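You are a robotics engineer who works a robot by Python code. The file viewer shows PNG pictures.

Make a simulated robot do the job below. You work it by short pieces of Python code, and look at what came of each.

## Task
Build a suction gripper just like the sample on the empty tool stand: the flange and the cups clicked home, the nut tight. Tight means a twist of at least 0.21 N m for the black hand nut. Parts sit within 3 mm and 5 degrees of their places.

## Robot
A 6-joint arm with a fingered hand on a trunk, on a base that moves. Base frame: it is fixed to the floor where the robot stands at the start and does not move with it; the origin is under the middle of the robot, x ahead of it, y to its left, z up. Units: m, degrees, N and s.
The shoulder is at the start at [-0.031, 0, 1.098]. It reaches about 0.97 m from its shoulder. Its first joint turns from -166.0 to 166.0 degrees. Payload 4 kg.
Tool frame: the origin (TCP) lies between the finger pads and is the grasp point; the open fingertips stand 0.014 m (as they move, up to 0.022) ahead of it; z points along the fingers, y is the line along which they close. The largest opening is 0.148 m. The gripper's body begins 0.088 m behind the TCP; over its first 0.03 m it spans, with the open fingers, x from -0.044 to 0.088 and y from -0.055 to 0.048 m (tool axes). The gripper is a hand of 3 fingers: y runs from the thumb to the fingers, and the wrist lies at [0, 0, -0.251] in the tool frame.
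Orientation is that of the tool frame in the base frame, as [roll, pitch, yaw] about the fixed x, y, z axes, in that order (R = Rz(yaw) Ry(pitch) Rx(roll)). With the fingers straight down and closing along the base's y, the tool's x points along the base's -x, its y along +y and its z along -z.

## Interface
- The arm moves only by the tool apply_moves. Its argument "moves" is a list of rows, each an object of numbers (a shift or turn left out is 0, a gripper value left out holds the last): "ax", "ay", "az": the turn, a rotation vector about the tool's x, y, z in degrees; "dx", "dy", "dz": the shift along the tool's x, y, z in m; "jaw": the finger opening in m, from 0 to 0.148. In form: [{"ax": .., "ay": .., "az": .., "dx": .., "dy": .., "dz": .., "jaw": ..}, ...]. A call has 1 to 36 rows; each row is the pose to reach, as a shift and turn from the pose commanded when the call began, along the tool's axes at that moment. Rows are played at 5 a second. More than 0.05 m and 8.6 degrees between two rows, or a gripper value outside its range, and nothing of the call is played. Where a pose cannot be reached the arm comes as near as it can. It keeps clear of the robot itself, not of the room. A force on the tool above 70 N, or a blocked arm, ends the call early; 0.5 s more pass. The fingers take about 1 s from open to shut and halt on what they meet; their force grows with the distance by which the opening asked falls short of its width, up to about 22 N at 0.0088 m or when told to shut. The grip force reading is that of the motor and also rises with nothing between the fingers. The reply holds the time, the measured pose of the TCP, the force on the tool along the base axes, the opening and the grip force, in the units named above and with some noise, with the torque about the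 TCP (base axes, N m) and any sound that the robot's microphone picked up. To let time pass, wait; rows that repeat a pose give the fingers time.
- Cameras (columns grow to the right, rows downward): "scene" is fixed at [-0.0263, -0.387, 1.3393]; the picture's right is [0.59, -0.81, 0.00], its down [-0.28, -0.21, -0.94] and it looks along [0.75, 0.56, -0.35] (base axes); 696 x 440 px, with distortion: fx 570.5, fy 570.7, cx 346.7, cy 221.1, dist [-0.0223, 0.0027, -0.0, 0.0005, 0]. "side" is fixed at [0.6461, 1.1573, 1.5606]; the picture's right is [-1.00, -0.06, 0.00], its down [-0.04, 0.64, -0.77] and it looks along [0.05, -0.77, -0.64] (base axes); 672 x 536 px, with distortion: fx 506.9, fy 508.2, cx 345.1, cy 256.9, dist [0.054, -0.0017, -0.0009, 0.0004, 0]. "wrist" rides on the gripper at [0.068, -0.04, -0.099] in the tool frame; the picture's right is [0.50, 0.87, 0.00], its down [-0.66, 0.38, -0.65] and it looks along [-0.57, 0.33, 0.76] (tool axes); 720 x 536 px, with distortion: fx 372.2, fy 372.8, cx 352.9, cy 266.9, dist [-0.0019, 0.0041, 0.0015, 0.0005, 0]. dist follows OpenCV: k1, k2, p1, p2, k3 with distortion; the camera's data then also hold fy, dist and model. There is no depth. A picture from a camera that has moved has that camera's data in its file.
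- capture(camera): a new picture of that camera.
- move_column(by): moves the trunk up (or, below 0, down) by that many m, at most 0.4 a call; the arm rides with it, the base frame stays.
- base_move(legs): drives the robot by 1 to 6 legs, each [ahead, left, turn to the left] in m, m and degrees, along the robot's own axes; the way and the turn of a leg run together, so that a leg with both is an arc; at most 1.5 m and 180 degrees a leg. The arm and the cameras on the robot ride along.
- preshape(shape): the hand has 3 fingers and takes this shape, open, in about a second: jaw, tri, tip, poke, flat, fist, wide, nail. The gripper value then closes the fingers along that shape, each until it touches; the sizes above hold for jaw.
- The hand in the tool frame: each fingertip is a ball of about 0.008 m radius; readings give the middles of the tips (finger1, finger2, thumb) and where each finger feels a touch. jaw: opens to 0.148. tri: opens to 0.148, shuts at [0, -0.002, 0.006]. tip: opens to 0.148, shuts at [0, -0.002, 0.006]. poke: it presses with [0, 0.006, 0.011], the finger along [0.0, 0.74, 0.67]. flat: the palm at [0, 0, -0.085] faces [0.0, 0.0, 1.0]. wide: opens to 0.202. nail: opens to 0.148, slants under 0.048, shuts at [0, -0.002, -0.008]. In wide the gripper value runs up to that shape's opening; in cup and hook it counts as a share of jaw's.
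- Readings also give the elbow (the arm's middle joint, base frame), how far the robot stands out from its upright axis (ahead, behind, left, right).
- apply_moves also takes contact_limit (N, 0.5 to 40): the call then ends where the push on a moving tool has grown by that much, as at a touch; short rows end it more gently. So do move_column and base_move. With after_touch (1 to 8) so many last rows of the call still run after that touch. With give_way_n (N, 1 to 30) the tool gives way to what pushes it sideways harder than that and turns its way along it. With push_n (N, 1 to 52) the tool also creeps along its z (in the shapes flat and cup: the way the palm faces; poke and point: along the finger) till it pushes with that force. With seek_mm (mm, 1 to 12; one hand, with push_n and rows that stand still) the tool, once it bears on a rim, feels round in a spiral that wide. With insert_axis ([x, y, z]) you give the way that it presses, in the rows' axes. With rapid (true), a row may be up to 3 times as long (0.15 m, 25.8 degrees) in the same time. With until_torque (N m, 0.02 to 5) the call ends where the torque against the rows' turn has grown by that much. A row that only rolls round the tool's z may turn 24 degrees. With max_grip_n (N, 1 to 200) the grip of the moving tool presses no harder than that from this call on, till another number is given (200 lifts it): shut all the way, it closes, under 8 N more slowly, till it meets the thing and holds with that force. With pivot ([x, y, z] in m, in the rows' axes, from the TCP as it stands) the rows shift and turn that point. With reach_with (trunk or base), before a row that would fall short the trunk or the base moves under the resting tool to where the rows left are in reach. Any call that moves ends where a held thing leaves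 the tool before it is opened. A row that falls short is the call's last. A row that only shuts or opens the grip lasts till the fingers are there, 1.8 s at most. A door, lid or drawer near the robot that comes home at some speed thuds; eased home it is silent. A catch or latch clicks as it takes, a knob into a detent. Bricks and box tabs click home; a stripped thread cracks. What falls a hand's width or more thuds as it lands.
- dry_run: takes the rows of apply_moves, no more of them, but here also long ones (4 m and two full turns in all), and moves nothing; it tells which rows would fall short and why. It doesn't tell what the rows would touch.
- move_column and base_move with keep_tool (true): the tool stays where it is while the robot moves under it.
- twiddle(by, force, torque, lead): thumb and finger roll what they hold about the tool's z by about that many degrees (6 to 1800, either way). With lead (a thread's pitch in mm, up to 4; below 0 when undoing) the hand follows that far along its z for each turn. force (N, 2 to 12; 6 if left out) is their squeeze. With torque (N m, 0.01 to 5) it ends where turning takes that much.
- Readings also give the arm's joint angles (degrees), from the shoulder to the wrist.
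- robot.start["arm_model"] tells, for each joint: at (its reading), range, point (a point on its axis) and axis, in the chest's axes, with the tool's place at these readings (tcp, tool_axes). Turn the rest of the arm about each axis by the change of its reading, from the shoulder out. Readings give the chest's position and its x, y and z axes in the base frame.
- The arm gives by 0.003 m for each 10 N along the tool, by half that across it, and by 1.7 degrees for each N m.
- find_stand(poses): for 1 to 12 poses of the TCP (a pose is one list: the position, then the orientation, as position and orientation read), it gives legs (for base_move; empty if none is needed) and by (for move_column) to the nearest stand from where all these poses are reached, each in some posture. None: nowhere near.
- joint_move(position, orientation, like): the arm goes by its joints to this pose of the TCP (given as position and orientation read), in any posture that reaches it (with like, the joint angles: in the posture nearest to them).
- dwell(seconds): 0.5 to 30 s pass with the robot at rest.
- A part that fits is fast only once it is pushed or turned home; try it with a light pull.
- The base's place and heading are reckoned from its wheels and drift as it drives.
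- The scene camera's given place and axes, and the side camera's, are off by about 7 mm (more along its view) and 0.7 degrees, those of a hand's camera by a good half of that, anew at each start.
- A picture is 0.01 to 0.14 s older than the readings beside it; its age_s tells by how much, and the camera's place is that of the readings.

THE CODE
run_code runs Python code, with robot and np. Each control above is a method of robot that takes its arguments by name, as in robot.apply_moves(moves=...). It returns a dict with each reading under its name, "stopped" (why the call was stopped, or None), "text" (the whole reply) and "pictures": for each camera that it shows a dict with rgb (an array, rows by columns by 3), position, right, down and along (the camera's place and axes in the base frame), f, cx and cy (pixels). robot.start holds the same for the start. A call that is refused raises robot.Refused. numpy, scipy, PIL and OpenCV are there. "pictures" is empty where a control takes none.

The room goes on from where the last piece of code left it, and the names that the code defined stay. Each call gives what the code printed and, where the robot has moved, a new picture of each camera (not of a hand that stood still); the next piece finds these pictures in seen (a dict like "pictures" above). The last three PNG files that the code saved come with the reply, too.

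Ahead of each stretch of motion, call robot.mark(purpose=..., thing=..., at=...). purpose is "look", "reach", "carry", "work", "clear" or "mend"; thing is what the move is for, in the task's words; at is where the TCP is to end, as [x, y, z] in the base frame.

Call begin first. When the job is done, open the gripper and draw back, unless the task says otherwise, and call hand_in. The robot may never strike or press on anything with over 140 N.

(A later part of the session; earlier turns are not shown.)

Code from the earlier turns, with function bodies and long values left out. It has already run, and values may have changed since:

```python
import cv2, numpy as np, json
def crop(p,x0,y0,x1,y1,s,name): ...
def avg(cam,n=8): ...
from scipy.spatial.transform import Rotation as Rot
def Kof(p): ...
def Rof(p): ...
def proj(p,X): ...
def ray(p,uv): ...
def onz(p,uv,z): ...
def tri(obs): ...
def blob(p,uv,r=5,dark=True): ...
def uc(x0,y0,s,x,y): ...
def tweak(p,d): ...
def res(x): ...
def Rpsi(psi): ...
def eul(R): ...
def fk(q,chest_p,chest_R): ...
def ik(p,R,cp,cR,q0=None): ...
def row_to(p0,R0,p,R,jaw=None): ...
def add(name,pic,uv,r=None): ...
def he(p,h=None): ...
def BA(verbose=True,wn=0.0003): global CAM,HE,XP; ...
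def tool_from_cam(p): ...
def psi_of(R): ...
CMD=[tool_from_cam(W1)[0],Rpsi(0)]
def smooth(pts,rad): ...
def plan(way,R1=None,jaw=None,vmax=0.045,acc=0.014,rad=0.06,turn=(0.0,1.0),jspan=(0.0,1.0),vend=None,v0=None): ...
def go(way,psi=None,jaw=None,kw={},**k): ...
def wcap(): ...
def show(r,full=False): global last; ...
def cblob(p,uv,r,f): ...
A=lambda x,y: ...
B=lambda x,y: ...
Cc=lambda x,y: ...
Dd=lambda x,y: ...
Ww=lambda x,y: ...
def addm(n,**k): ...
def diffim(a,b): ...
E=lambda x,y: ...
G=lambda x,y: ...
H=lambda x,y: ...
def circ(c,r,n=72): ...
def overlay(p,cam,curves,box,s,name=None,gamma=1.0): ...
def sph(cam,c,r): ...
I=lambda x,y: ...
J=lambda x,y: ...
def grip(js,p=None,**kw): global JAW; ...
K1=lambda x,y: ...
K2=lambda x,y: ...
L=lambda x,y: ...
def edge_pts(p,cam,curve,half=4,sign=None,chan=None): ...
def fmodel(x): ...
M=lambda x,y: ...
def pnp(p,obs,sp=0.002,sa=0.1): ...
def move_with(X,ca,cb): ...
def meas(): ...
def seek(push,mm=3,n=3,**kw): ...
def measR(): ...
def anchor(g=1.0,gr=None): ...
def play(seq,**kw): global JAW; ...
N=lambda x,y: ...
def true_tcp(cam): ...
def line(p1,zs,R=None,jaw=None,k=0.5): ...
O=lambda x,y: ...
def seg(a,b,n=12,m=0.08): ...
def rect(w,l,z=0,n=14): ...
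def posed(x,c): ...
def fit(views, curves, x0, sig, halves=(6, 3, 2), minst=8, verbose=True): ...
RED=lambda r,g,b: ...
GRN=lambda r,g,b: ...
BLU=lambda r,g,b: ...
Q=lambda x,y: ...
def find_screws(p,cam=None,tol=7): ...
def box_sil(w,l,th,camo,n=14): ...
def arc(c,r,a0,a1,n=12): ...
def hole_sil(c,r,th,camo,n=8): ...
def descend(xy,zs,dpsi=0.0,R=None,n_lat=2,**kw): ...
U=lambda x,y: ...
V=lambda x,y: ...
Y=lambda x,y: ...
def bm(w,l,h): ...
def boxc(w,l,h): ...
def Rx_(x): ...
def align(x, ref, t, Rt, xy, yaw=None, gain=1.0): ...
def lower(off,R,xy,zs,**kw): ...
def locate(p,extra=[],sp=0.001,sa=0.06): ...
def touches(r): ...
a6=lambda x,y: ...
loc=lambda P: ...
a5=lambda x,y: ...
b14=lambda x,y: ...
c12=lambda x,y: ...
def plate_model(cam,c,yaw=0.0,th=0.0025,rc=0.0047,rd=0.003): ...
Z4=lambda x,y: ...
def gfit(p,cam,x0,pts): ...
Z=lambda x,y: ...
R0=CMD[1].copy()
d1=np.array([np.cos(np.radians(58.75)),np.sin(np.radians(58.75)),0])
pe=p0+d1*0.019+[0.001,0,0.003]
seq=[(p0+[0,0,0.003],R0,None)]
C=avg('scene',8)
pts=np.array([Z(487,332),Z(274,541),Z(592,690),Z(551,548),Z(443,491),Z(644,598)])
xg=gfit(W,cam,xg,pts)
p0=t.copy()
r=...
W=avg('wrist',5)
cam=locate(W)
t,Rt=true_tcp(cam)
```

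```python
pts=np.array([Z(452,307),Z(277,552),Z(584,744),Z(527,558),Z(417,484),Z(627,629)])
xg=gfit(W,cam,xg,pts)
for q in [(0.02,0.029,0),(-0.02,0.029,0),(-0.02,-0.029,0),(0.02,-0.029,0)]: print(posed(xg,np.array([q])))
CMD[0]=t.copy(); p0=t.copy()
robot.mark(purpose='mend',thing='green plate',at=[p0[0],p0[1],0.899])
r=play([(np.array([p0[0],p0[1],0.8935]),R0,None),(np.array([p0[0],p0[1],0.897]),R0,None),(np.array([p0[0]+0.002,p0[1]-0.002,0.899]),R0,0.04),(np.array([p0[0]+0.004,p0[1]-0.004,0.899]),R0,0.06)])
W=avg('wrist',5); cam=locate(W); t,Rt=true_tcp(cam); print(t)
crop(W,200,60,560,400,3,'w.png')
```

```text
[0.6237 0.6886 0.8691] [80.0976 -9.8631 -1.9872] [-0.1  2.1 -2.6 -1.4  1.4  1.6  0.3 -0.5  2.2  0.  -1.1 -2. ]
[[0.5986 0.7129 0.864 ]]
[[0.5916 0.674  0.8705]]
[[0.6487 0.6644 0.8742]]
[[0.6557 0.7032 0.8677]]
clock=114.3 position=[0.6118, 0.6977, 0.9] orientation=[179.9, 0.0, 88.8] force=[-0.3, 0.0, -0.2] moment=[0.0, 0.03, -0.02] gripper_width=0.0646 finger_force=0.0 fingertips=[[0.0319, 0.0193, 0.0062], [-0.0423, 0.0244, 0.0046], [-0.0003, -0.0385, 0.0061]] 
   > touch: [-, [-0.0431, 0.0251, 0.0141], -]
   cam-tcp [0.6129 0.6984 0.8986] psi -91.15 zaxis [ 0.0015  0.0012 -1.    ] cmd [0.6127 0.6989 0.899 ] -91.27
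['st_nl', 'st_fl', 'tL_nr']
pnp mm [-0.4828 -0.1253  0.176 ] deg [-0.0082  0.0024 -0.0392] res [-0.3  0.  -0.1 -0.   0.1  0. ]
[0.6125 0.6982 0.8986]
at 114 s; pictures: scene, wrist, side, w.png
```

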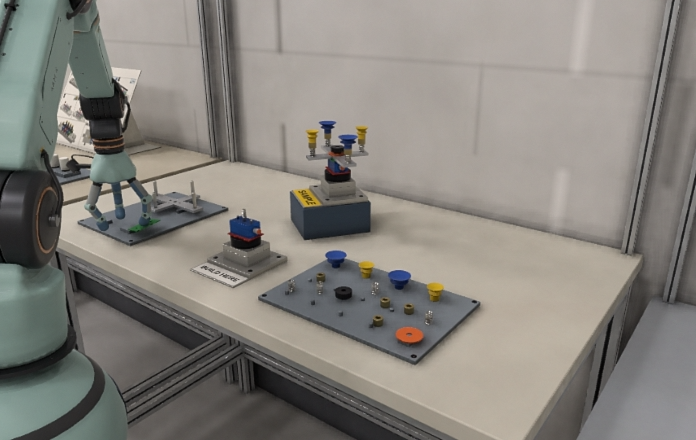

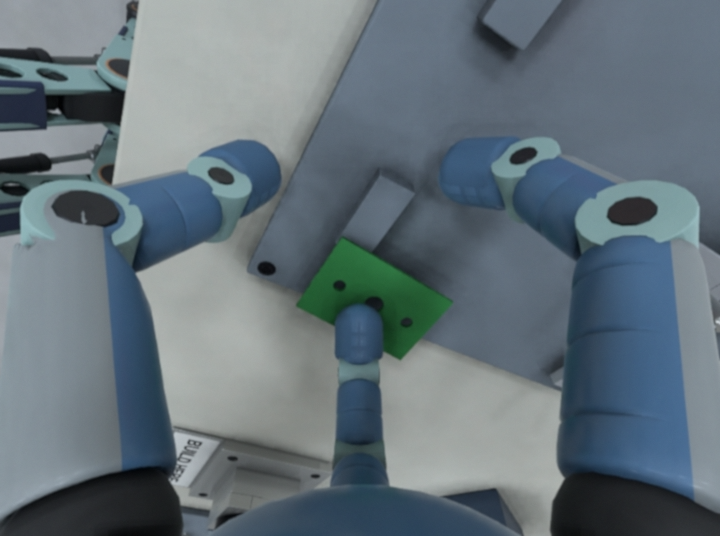

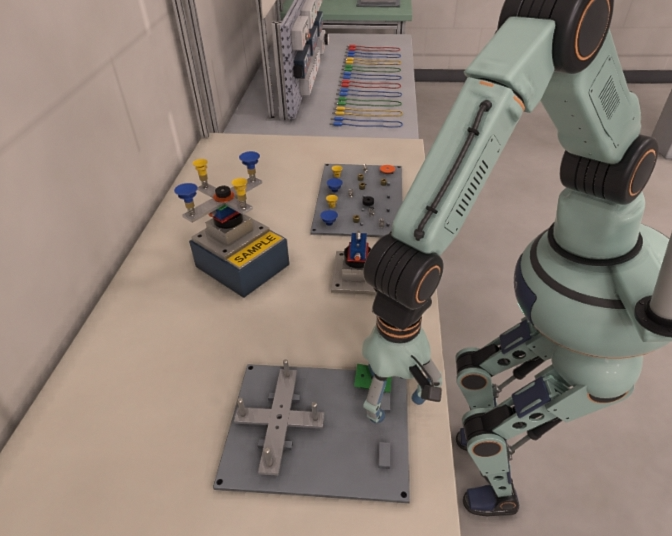

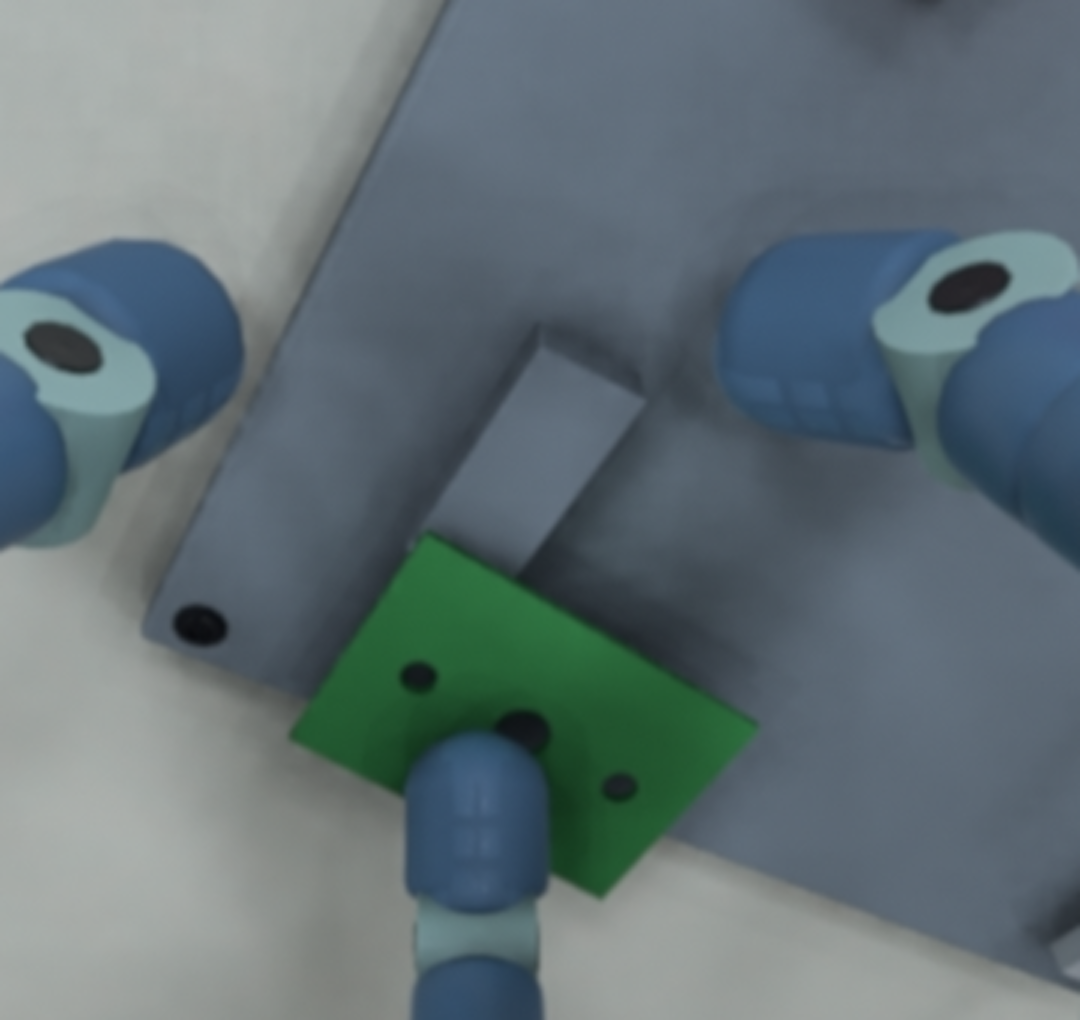

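```python
W=avg('wrist',6); cam=locate(W); t,Rt=true_tcp(cam); print(t)
crop(W,280,220,470,380,6,'w.png')
C=avg('scene',8); crop(C,95,185,185,255,11,'c.png')
S=avg('side',8); crop(S,330,340,440,430,9,'s.png')
pts=np.array([Z(427,534),Z(289,737),Z(602,899),Z(522,733),Z(418,677),Z(619,787)])
xg=gfit(W,cam,np.array([0.637,0.665,0.884,1.5,0,0]),pts)
for q in [(0.02,0.029,0),(-0.02,0.029,0),(-0.02,-0.029,0),(0.02,-0.029,0)]: print(posed(xg,np.array([q])))
for f in r['fingertips']: print(t+Rt@np.array(f))
print(t+Rt@np.array([-0.0431,0.0251,0.0141]))
```

```text
['st_nl', 'st_fl', 'tL_nr']
pnp mm [-0.3842 -0.1655  0.1253] deg [-0.0073  0.0022 -0.0433] res [-0.3  0.  -0.1 -0.   0.2  0. ]
[0.6126 0.6982 0.8986]
[0.6412 0.659  0.8839] [86.6551 -9.8797 -7.3182] [-0.2  0.  -0.1 -0.  -0.2  0.1 -0.1  0.   0.4 -0.1  0.1 -0.1]
[[0.6139 0.68   0.8766]]
[[0.6111 0.6406 0.8832]]
[[0.6685 0.6379 0.8911]]
[[0.6713 0.6773 0.8845]]
[0.6326 0.7297 0.8925]
[0.6361 0.6554 0.894 ]
[0.5741 0.6987 0.8924]
[0.6368 0.6546 0.8845]
at 115 s; pictures: w.png, c.png, s.png
```

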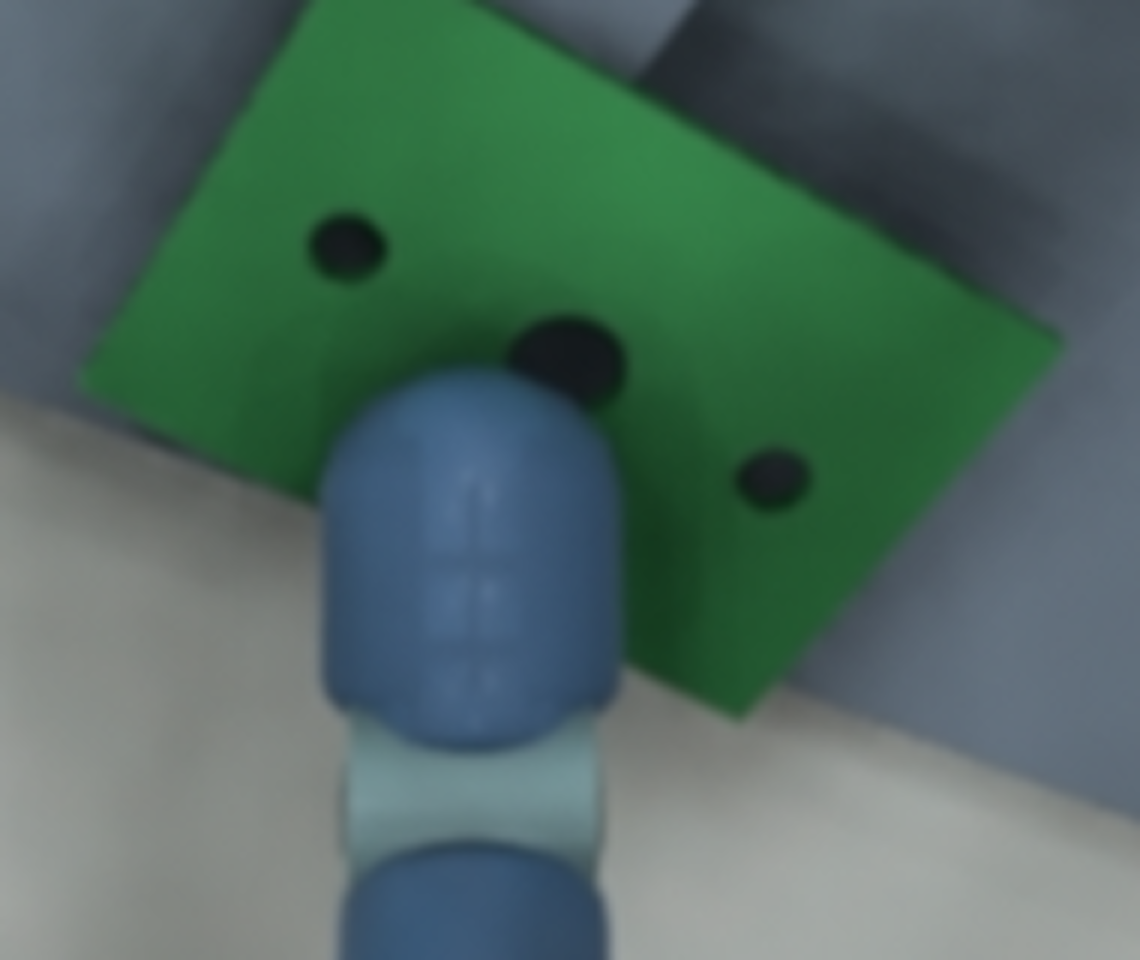

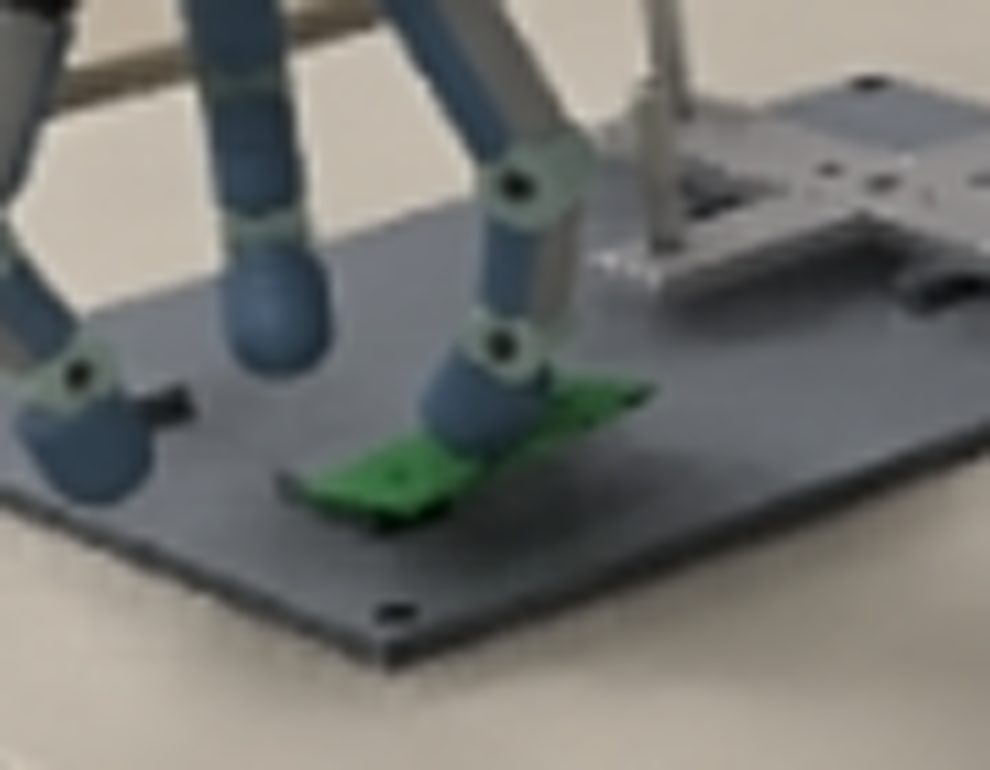

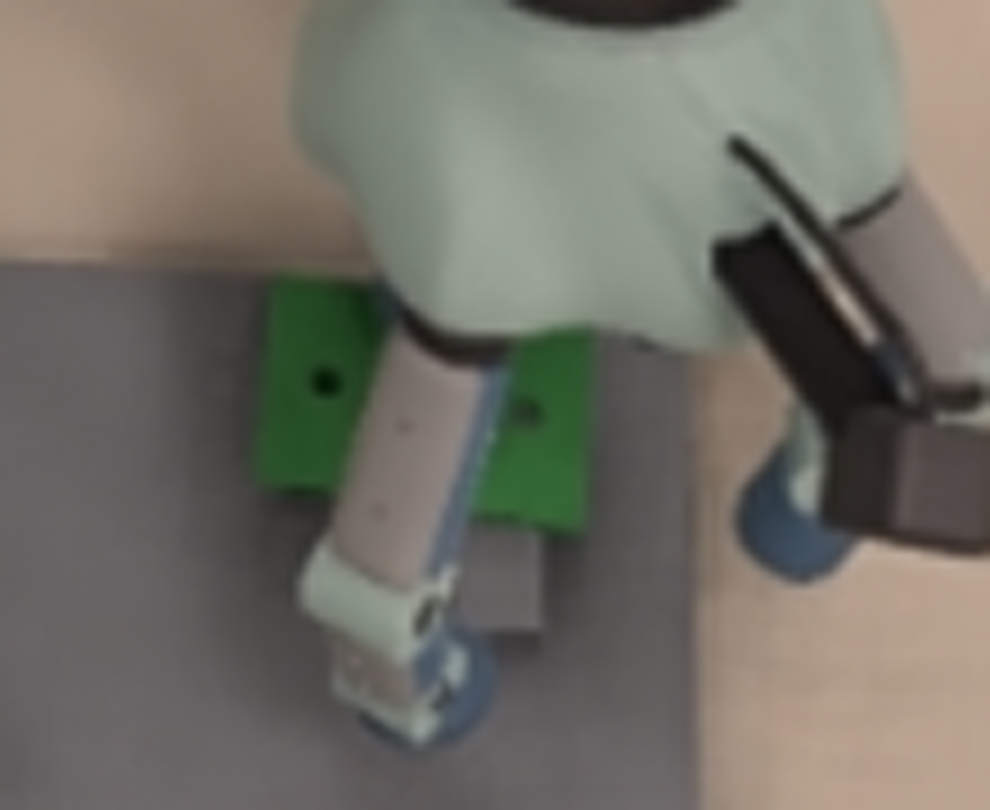

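```python
CMD[0]=t.copy(); p0=t.copy()
pe=p0+[-0.013,0.022,0.002]
robot.mark(purpose='mend',thing='green plate',at=list(pe))
r=play(plan([p0+[-0.002,0.004,0.003],pe],R1=R0,vmax=0.006),max_grip_n=200)
W=avg('wrist',5); cam=locate(W); t,Rt=true_tcp(cam); print(t)
crop(W,200,60,560,400,3,'w.png')
```

```text
clock=116.9 position=[0.5995, 0.7209, 0.9013] orientation=[179.9, 0.0, 88.8] force=[-0.2, 0.0, -0.2] moment=[-0.01, -0.01, 0.02] gripper_width=0.0599 finger_force=0.1 fingertips=[[0.0331, 0.0194, 0.0055], [-0.0334, 0.0189, 0.0062], [-0.0003, -0.0385, 0.0061]] 
   > touch: [-, [-0.0332, 0.019, 0.0156], -]
   cam-tcp [0.5986 0.7213 0.9014] psi -91.3 zaxis [ 0.0007  0.0024 -1.    ] cmd [0.5996 0.7202 0.9006] -91.27
['st_nl', 'tL_nr']
pnp mm [ 0.516   0.0819 -0.2262] deg [ 0.0081 -0.0022  0.008 ] res [ 0. -0.  0.  0.]
[0.5991 0.7214 0.9011]
at 117 s; pictures: scene, wrist, side, w.png
```

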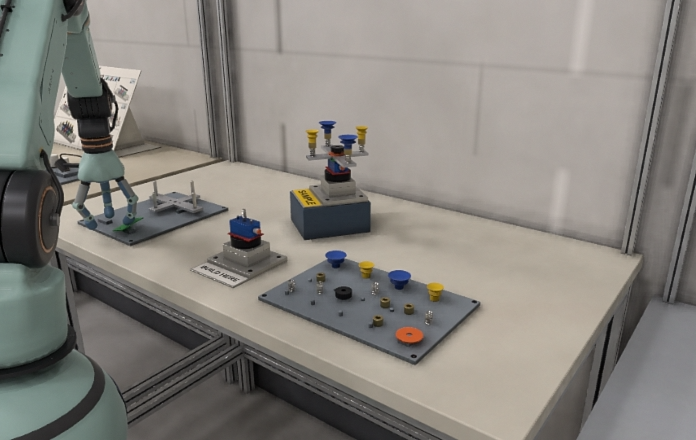

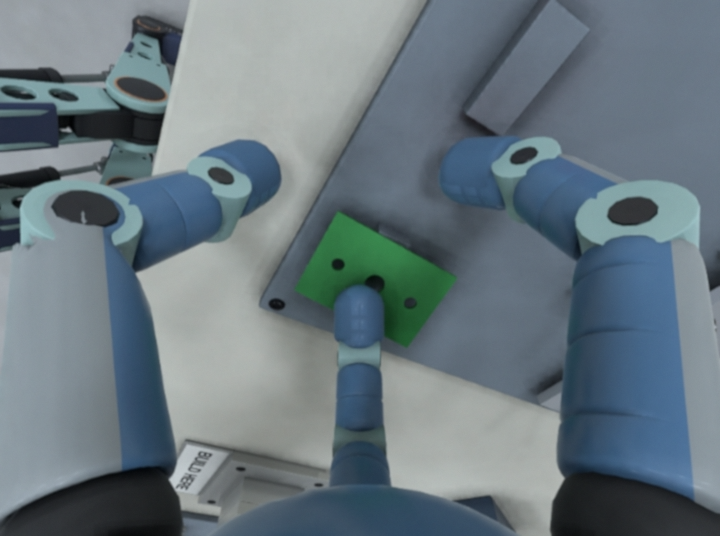

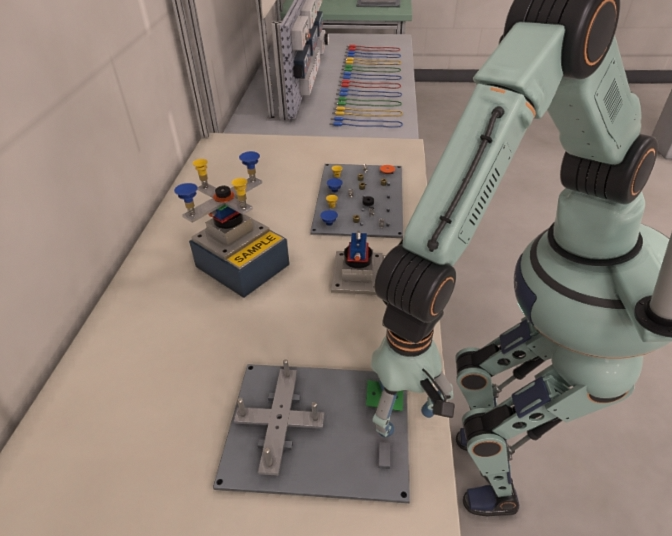

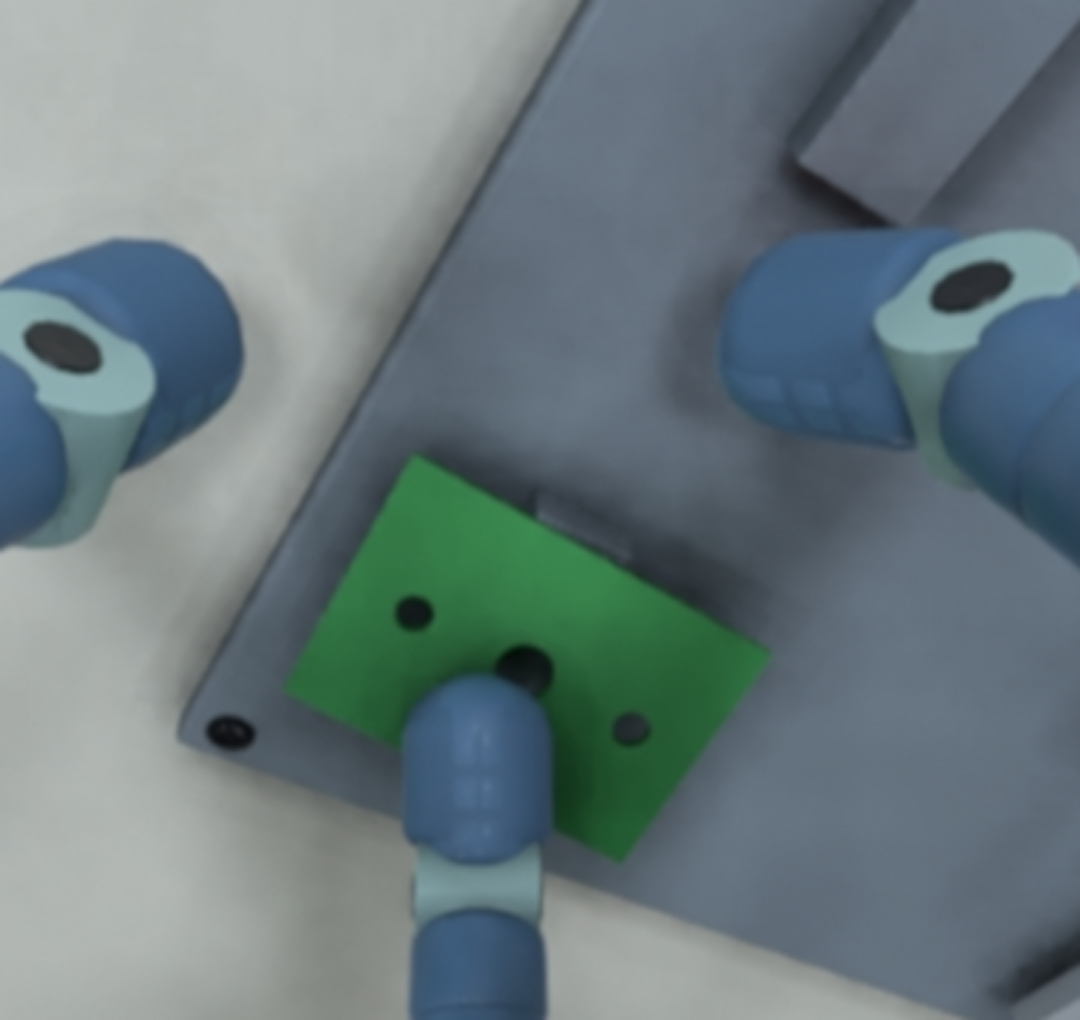

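```python
pts=np.array([Z(414,454),Z(284,692),Z(621,863),Z(524,671),Z(413,613),Z(631,728)])
xg=gfit(W,cam,xg,pts)
for q in [(0.02,0.029,0),(-0.02,0.029,0),(-0.02,-0.029,0),(0.02,-0.029,0)]: print(posed(xg,np.array([q])))
for f in r['fingertips']: print(t+Rt@np.array(f))
tc=t+Rt@np.array([-0.0332,0.019,0.0156]); print(tc, Rx_(xg).T@(tc-xg[:3]))
print('middle in plate frame',Rx_(xg).T@(t+Rt@np.array(r['fingertips'][1])-xg[:3]))
C=avg('scene',12); crop(C,95,195,160,245,15,'c.png')
```

```text
[0.6223 0.6918 0.8846] [ 89.5972 -18.4058 -10.8716] [-0.2 -0.  -0.3 -0.2  0.2  0.   0.   0.2  0.5  0.2 -0.3 -0.1]
[[0.5946 0.7101 0.8729]]
[[0.5931 0.6721 0.8854]]
[[0.6501 0.6735 0.8963]]
[[0.6516 0.7115 0.8838]]
[0.6193 0.754  0.8957]
[0.6173 0.6876 0.8949]
[0.5607 0.7219 0.895 ]
[0.6174 0.6878 0.8855] [-0.0043  0.0048  0.0004]
middle in plate frame [-0.0074  0.0031  0.0092]
at 117 s; pictures: c.png
```

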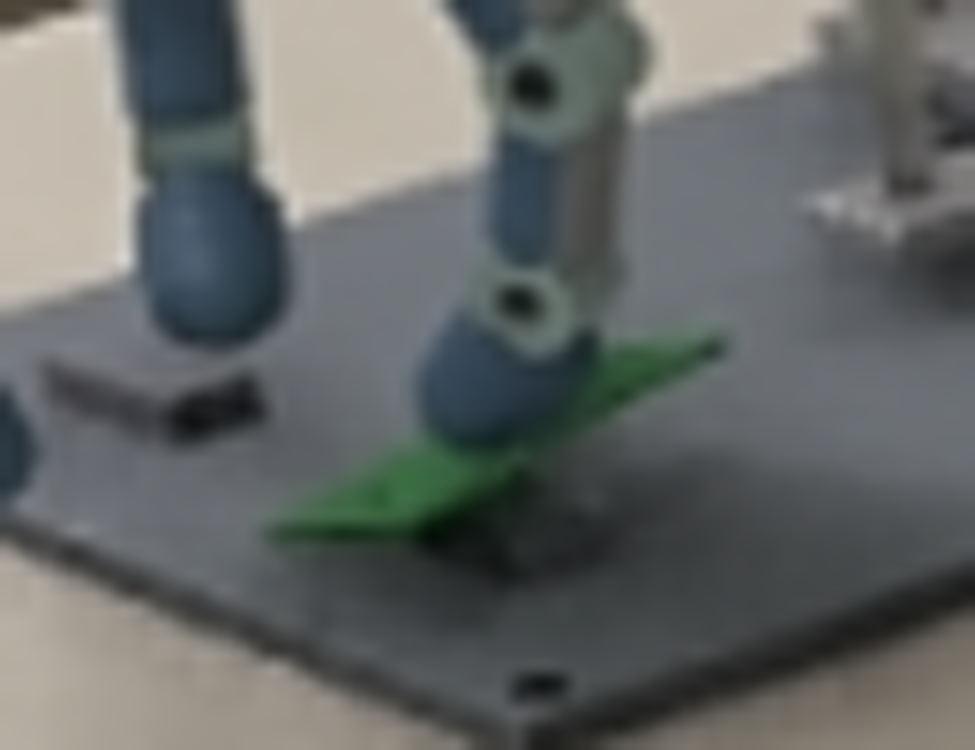

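```python
m2=np.array([-0.0334,0.0189,0.0062])
CMD[0]=t.copy(); CMD[1]=Rt.copy(); Rv=Rpsi(-91.27)
ax=np.array([np.sin(np.radians(118.7)),-np.cos(np.radians(118.7)),0])
def rollpose(M,th):
    R=Rot.from_rotvec(ax*np.radians(th)).as_matrix()@Rv
    return np.array(M)-R@m2,R
rows=[]
for M,th in [((0.6184,0.6896,0.890),22),((0.620,0.6866,0.885),45),((0.620,0.6866,0.885),55)]:
    p_,R_=rollpose(M,th); print(p_); rows.append(row_to(CMD[0],CMD[1],p_,R_))
print(robot.dry_run(moves=rows)['text'])
```

```text
[0.6027 0.7189 0.9101]
[0.6093 0.7067 0.9165]
[0.6121 0.7016 0.92  ]
every row is in reach
fingertips at the last pose, as now bent (base frame): [[0.633, 0.731, 0.932], [0.62, 0.686, 0.885], [0.576, 0.699, 0.932]]
at 117 s; pictures: scene, wrist, side
```

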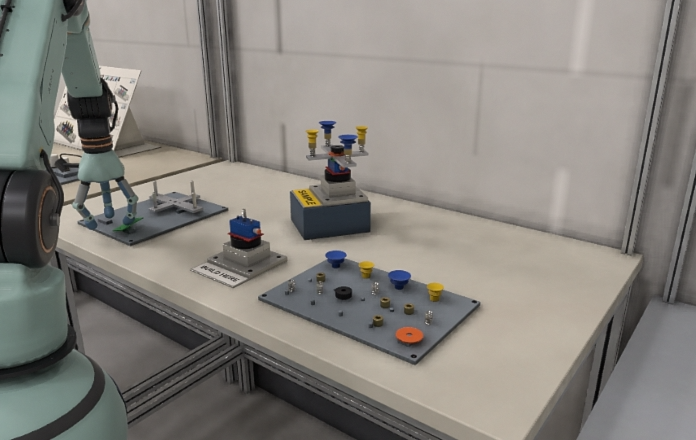

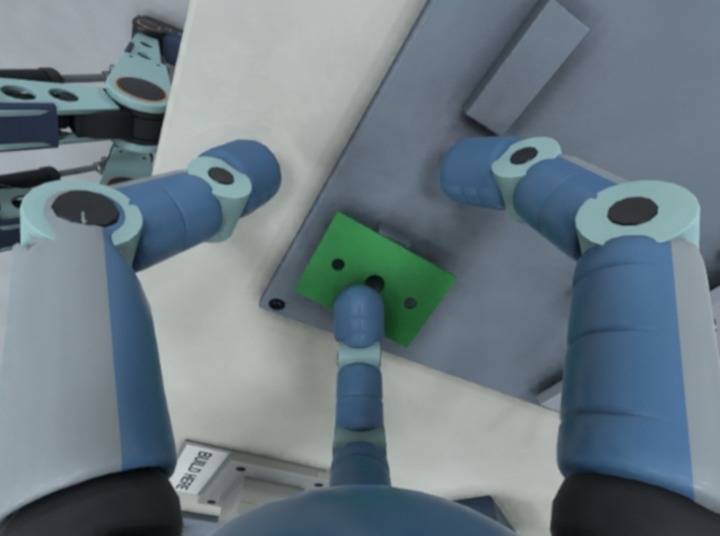

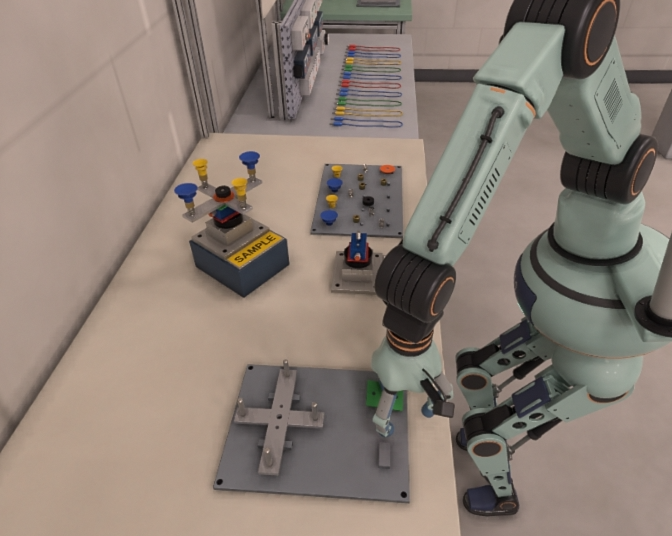

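```python
M0=np.array([0.6173,0.6876,0.8949]); M1=np.array([0.6190,0.6885,0.8875])
seq=[]
n=9
for i in range(1,n+1):
    u=i/n; s=u*u*(3-2*u)
    M=M0+(M1-M0)*np.array([s,s,s**2]); p_,R_=rollpose(M,28*s); seq.append((p_,R_,None))
robot.mark(purpose='mend',thing='green plate',at=list(seq[-1][0]))
r=play(seq)
W=avg('wrist',5); cam=locate(W); t,Rt=true_tcp(cam); print(t, t+Rt@np.array(r['fingertips'][1]))
crop(W,200,60,560,400,3,'w.png')
C=avg('scene',12); crop(C,95,195,160,245,15,'c.png')
```

```text
clock=119.0 position=[0.6046, 0.7145, 0.9107] orientation=[-165.2, -23.6, 86.0] force=[-0.4, -0.2, -1.0] moment=[0.03, 0.04, 0.0] gripper_width=0.06 finger_force=0.0 fingertips=[[0.0331, 0.0194, 0.0055], [-0.0316, 0.0183, 0.0056], [-0.0003, -0.0385, 0.0061]] 
   > touch: [-, [-0.0323, 0.0187, 0.0147], -]
   cam-tcp [0.6042 0.716  0.9111] psi -87.95 zaxis [-0.2289  0.4036 -0.8858] cmd [0.6044 0.7158 0.911 ] -88.28
['tL_nr']
pnp mm [-0.0095  0.2874 -0.1516] deg [ 0.0038  0.0001 -0.    ] res [ 0. -0.]
[0.6042 0.7161 0.9111] [0.6187 0.6902 0.8892]
at 119 s; pictures: scene, wrist, side, w.png, c.png
```

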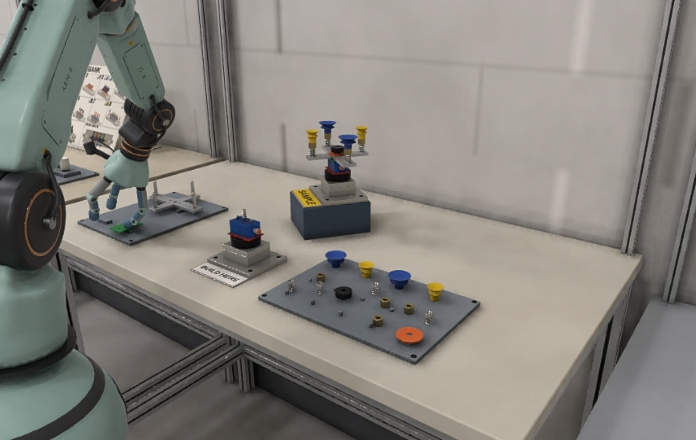

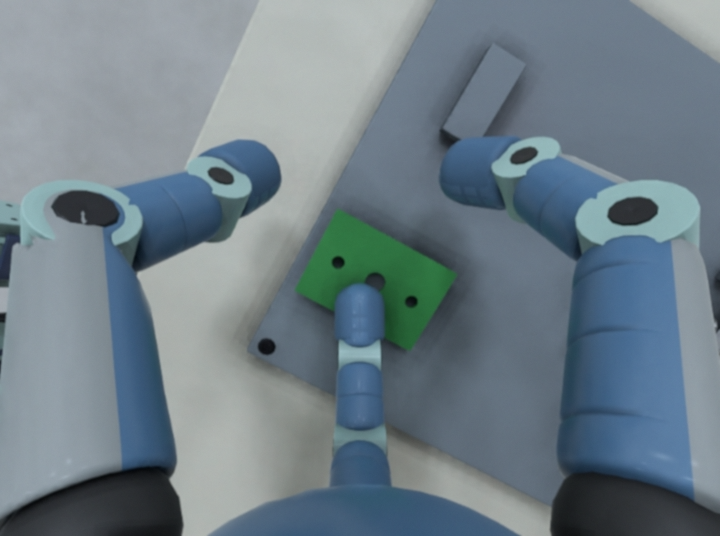

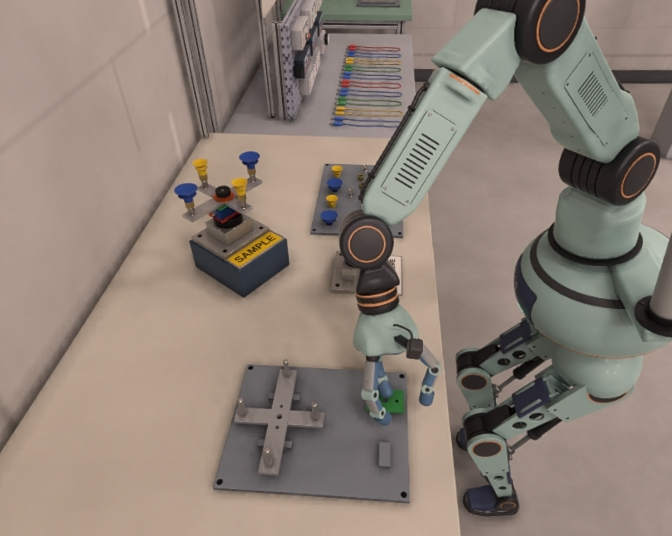

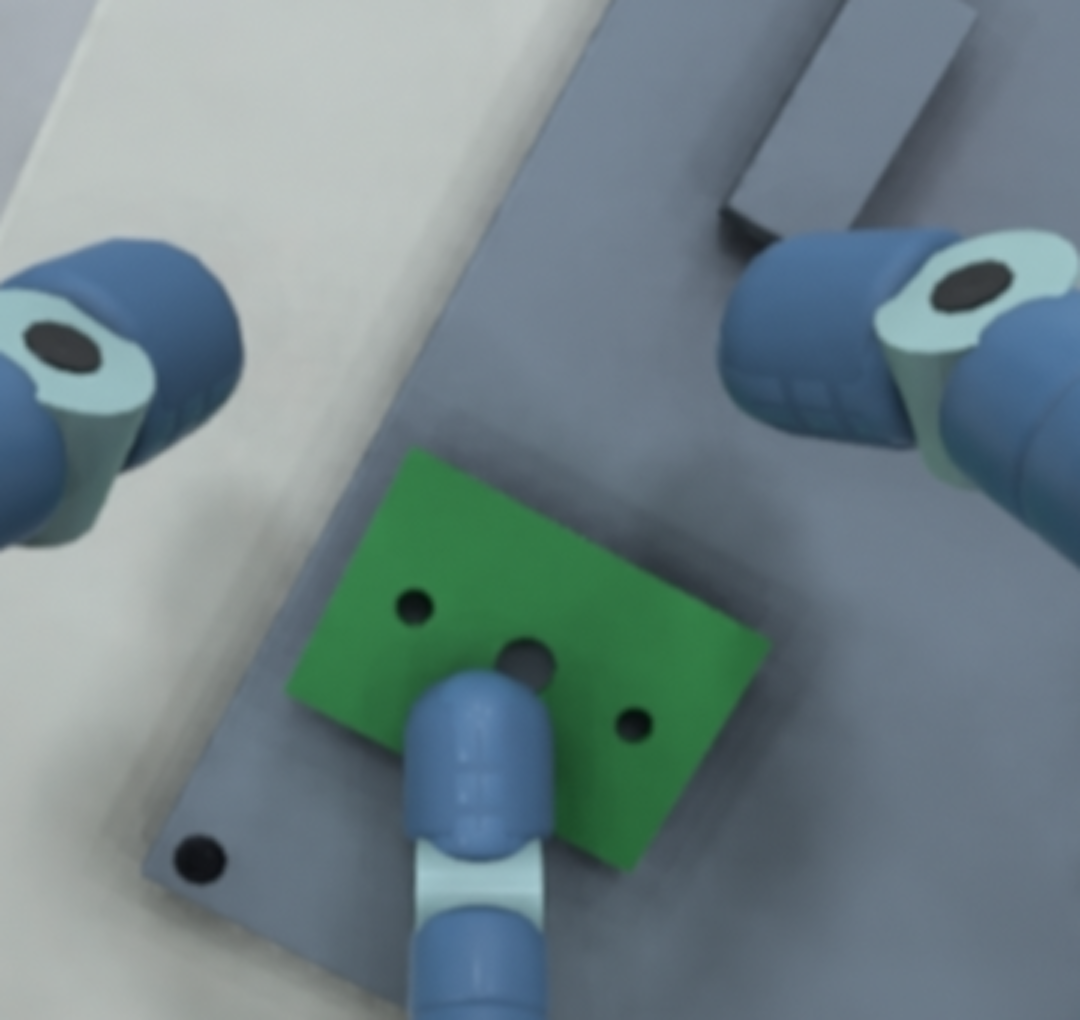

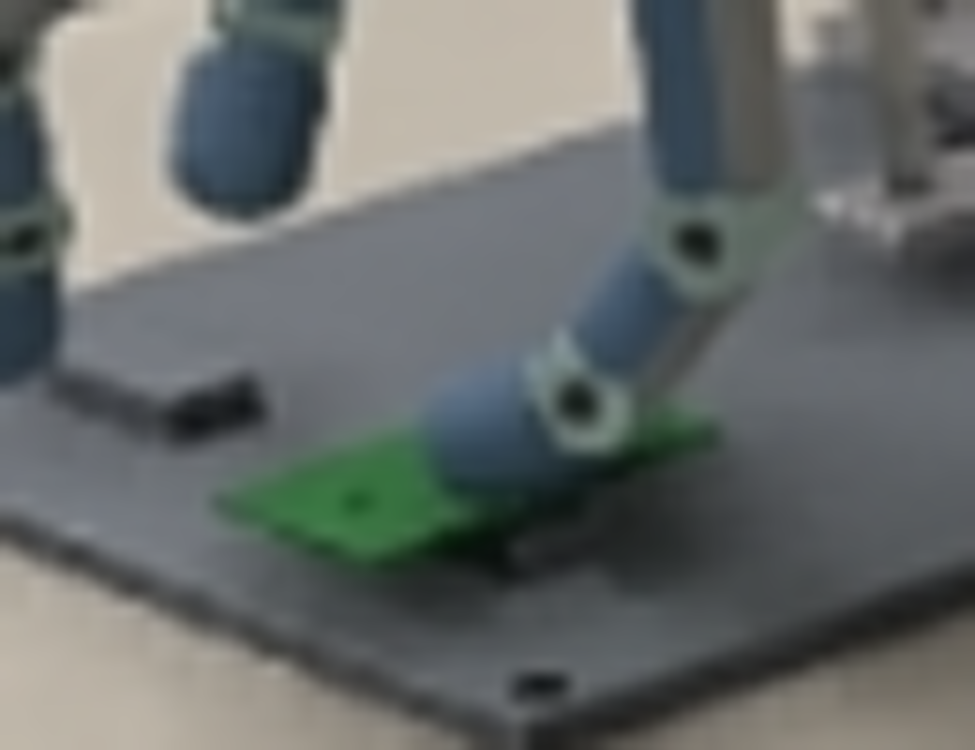

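```python
pts=np.array([Z(414,446),Z(284,692),Z(629,874),Z(525,665),Z(414,607),Z(634,724)])
xg=gfit(W,cam,np.array([0.622,0.697,0.878,1.55,0,0]),pts)
print('middle in plate frame',Rx_(xg).T@(t+Rt@np.array(r['fingertips'][1])-xg[:3]))
M2=np.array([0.6205,0.6860,0.8862])
seq=[]
n=7
for i in range(1,n+1):
    u=i/n; s=u*u*(3-2*u)
    M=M1+(M2-M1)*s; p_,R_=rollpose(M,28+20*s); seq.append((p_,R_,None))
robot.mark(purpose='mend',thing='green plate',at=list(seq[-1][0]))
r=play(seq,contact_limit=6)
W=avg('wrist',5); cam=locate(W); t,Rt=true_tcp(cam); print(t, t+Rt@np.array(r['fingertips'][1]))
crop(W,200,60,560,400,3,'w.png')
C=avg('scene',12); crop(C,95,195,160,245,15,'c.png')
```

```text
[0.6215 0.6977 0.8789] [90.6307 -4.3635 -1.7228] [-0.1 -0.  -0.2 -0.2  0.3 -0.1 -0.   0.3  0.4  0.  -0.4  0. ]
middle in plate frame [-0.0083  0.0026  0.0097]
clock=120.9 position=[0.6103, 0.704, 0.9182] orientation=[-151.2, -39.8, 78.5] force=[-0.5, 0.4, 0.4] moment=[0.02, -0.02, -0.02] gripper_width=0.06 finger_force=0.0 fingertips=[[0.0331, 0.0194, 0.0055], [-0.0316, 0.0183, 0.0056], [-0.0003, -0.0385, 0.0061]] 
   cam-tcp [0.6108 0.7047 0.9185] psi -82.14 zaxis [-0.3607  0.6472 -0.6715] cmd [0.6107 0.7046 0.9189] -82.4
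['tL_nl', 'tL_nr']
pnp mm [ 0.3233  0.4228 -0.233 ] deg [ 0.0065 -0.0038  0.0163] res [-0.1 -0.   0.1  0. ]
[0.6112 0.7051 0.9183] [0.6211 0.6873 0.8875]
at 121 s; pictures: scene, wrist, side, w.png, c.png
```

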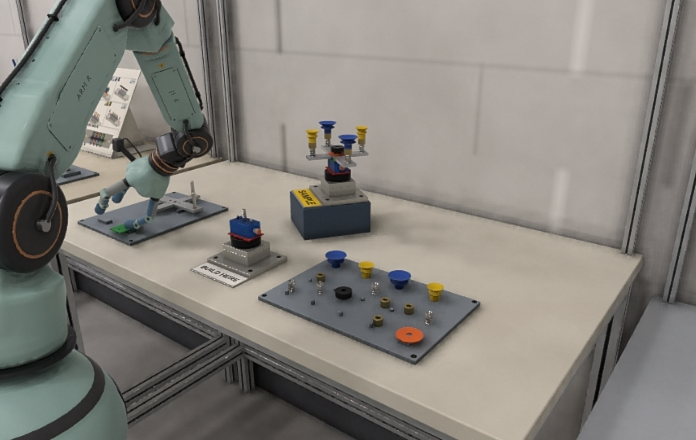

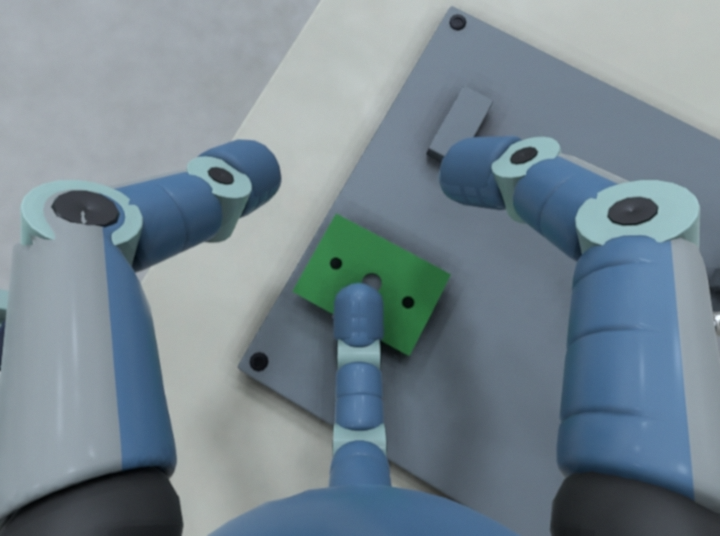

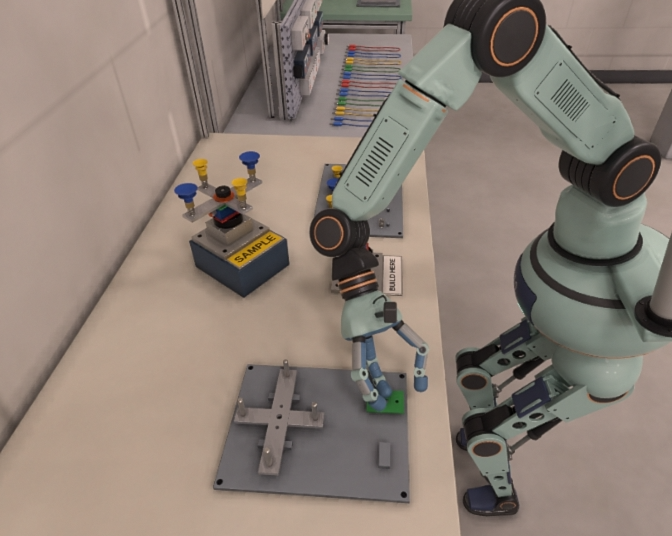

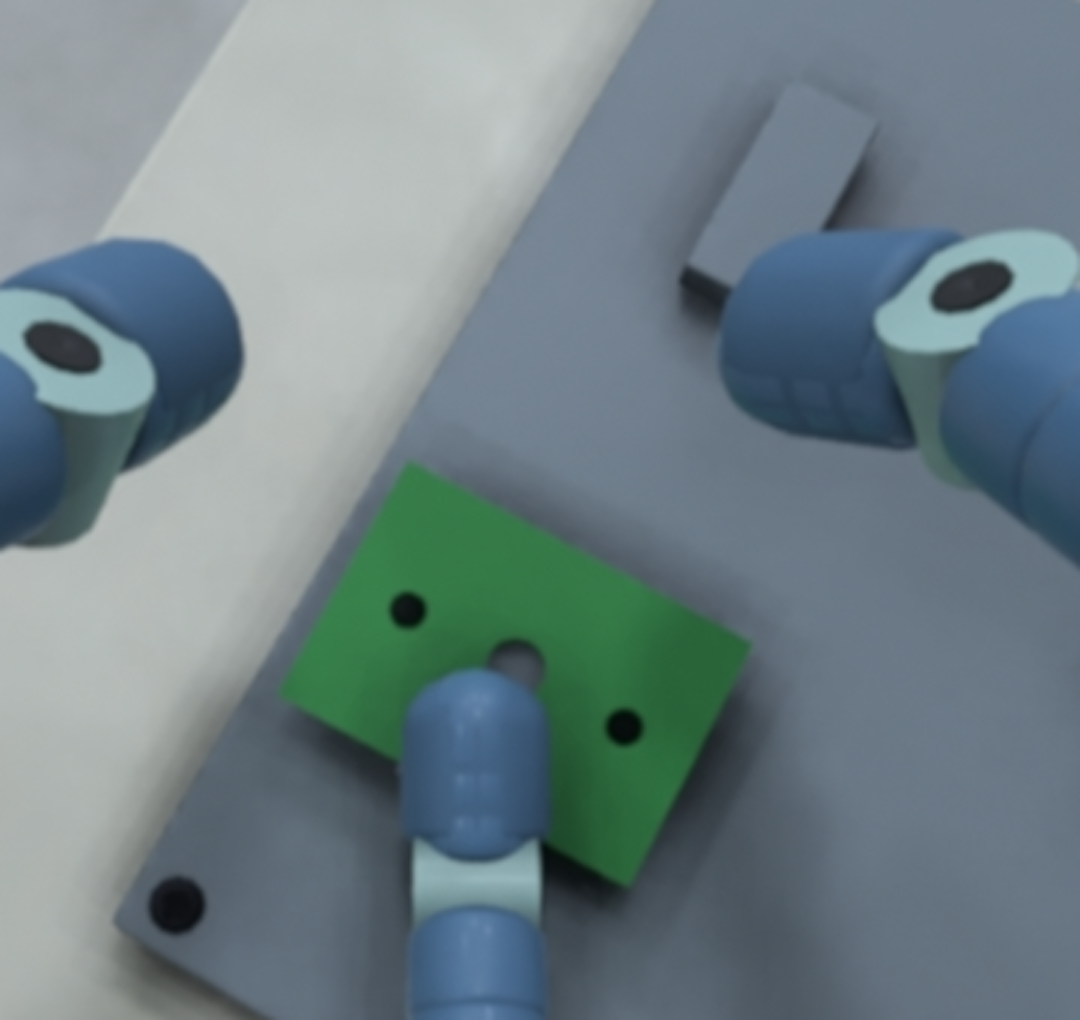

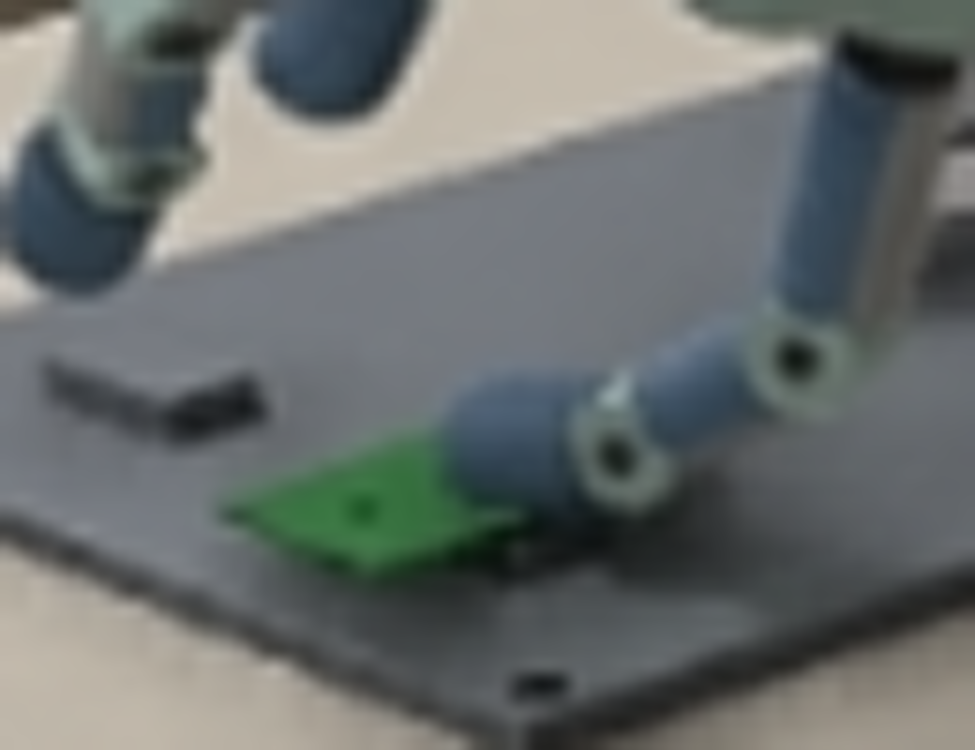

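```python
pts=np.array([Z(411,460),Z(279,695),Z(627,888),Z(516,667),Z(408,610),Z(624,727)])
xg=gfit(W,cam,np.array([0.622,0.697,0.878,1.55,0,0]),pts)
C=avg('scene',12); crop(C,210,200,290,275,12,'c.png')
S=avg('side',12); crop(S,170,140,300,260,8,'s.png')
crop(C,295,110,380,205,11,'c2.png')
```

```text
[0.6213 0.697  0.877 ] [90.4066  1.59   -2.3248] [-0.5  0.1  0.1 -0.6  0.1 -0.  -0.2  0.4  0.3  0.1  0.2  0.1]
at 121 s; pictures: c.png, s.png, c2.png
```

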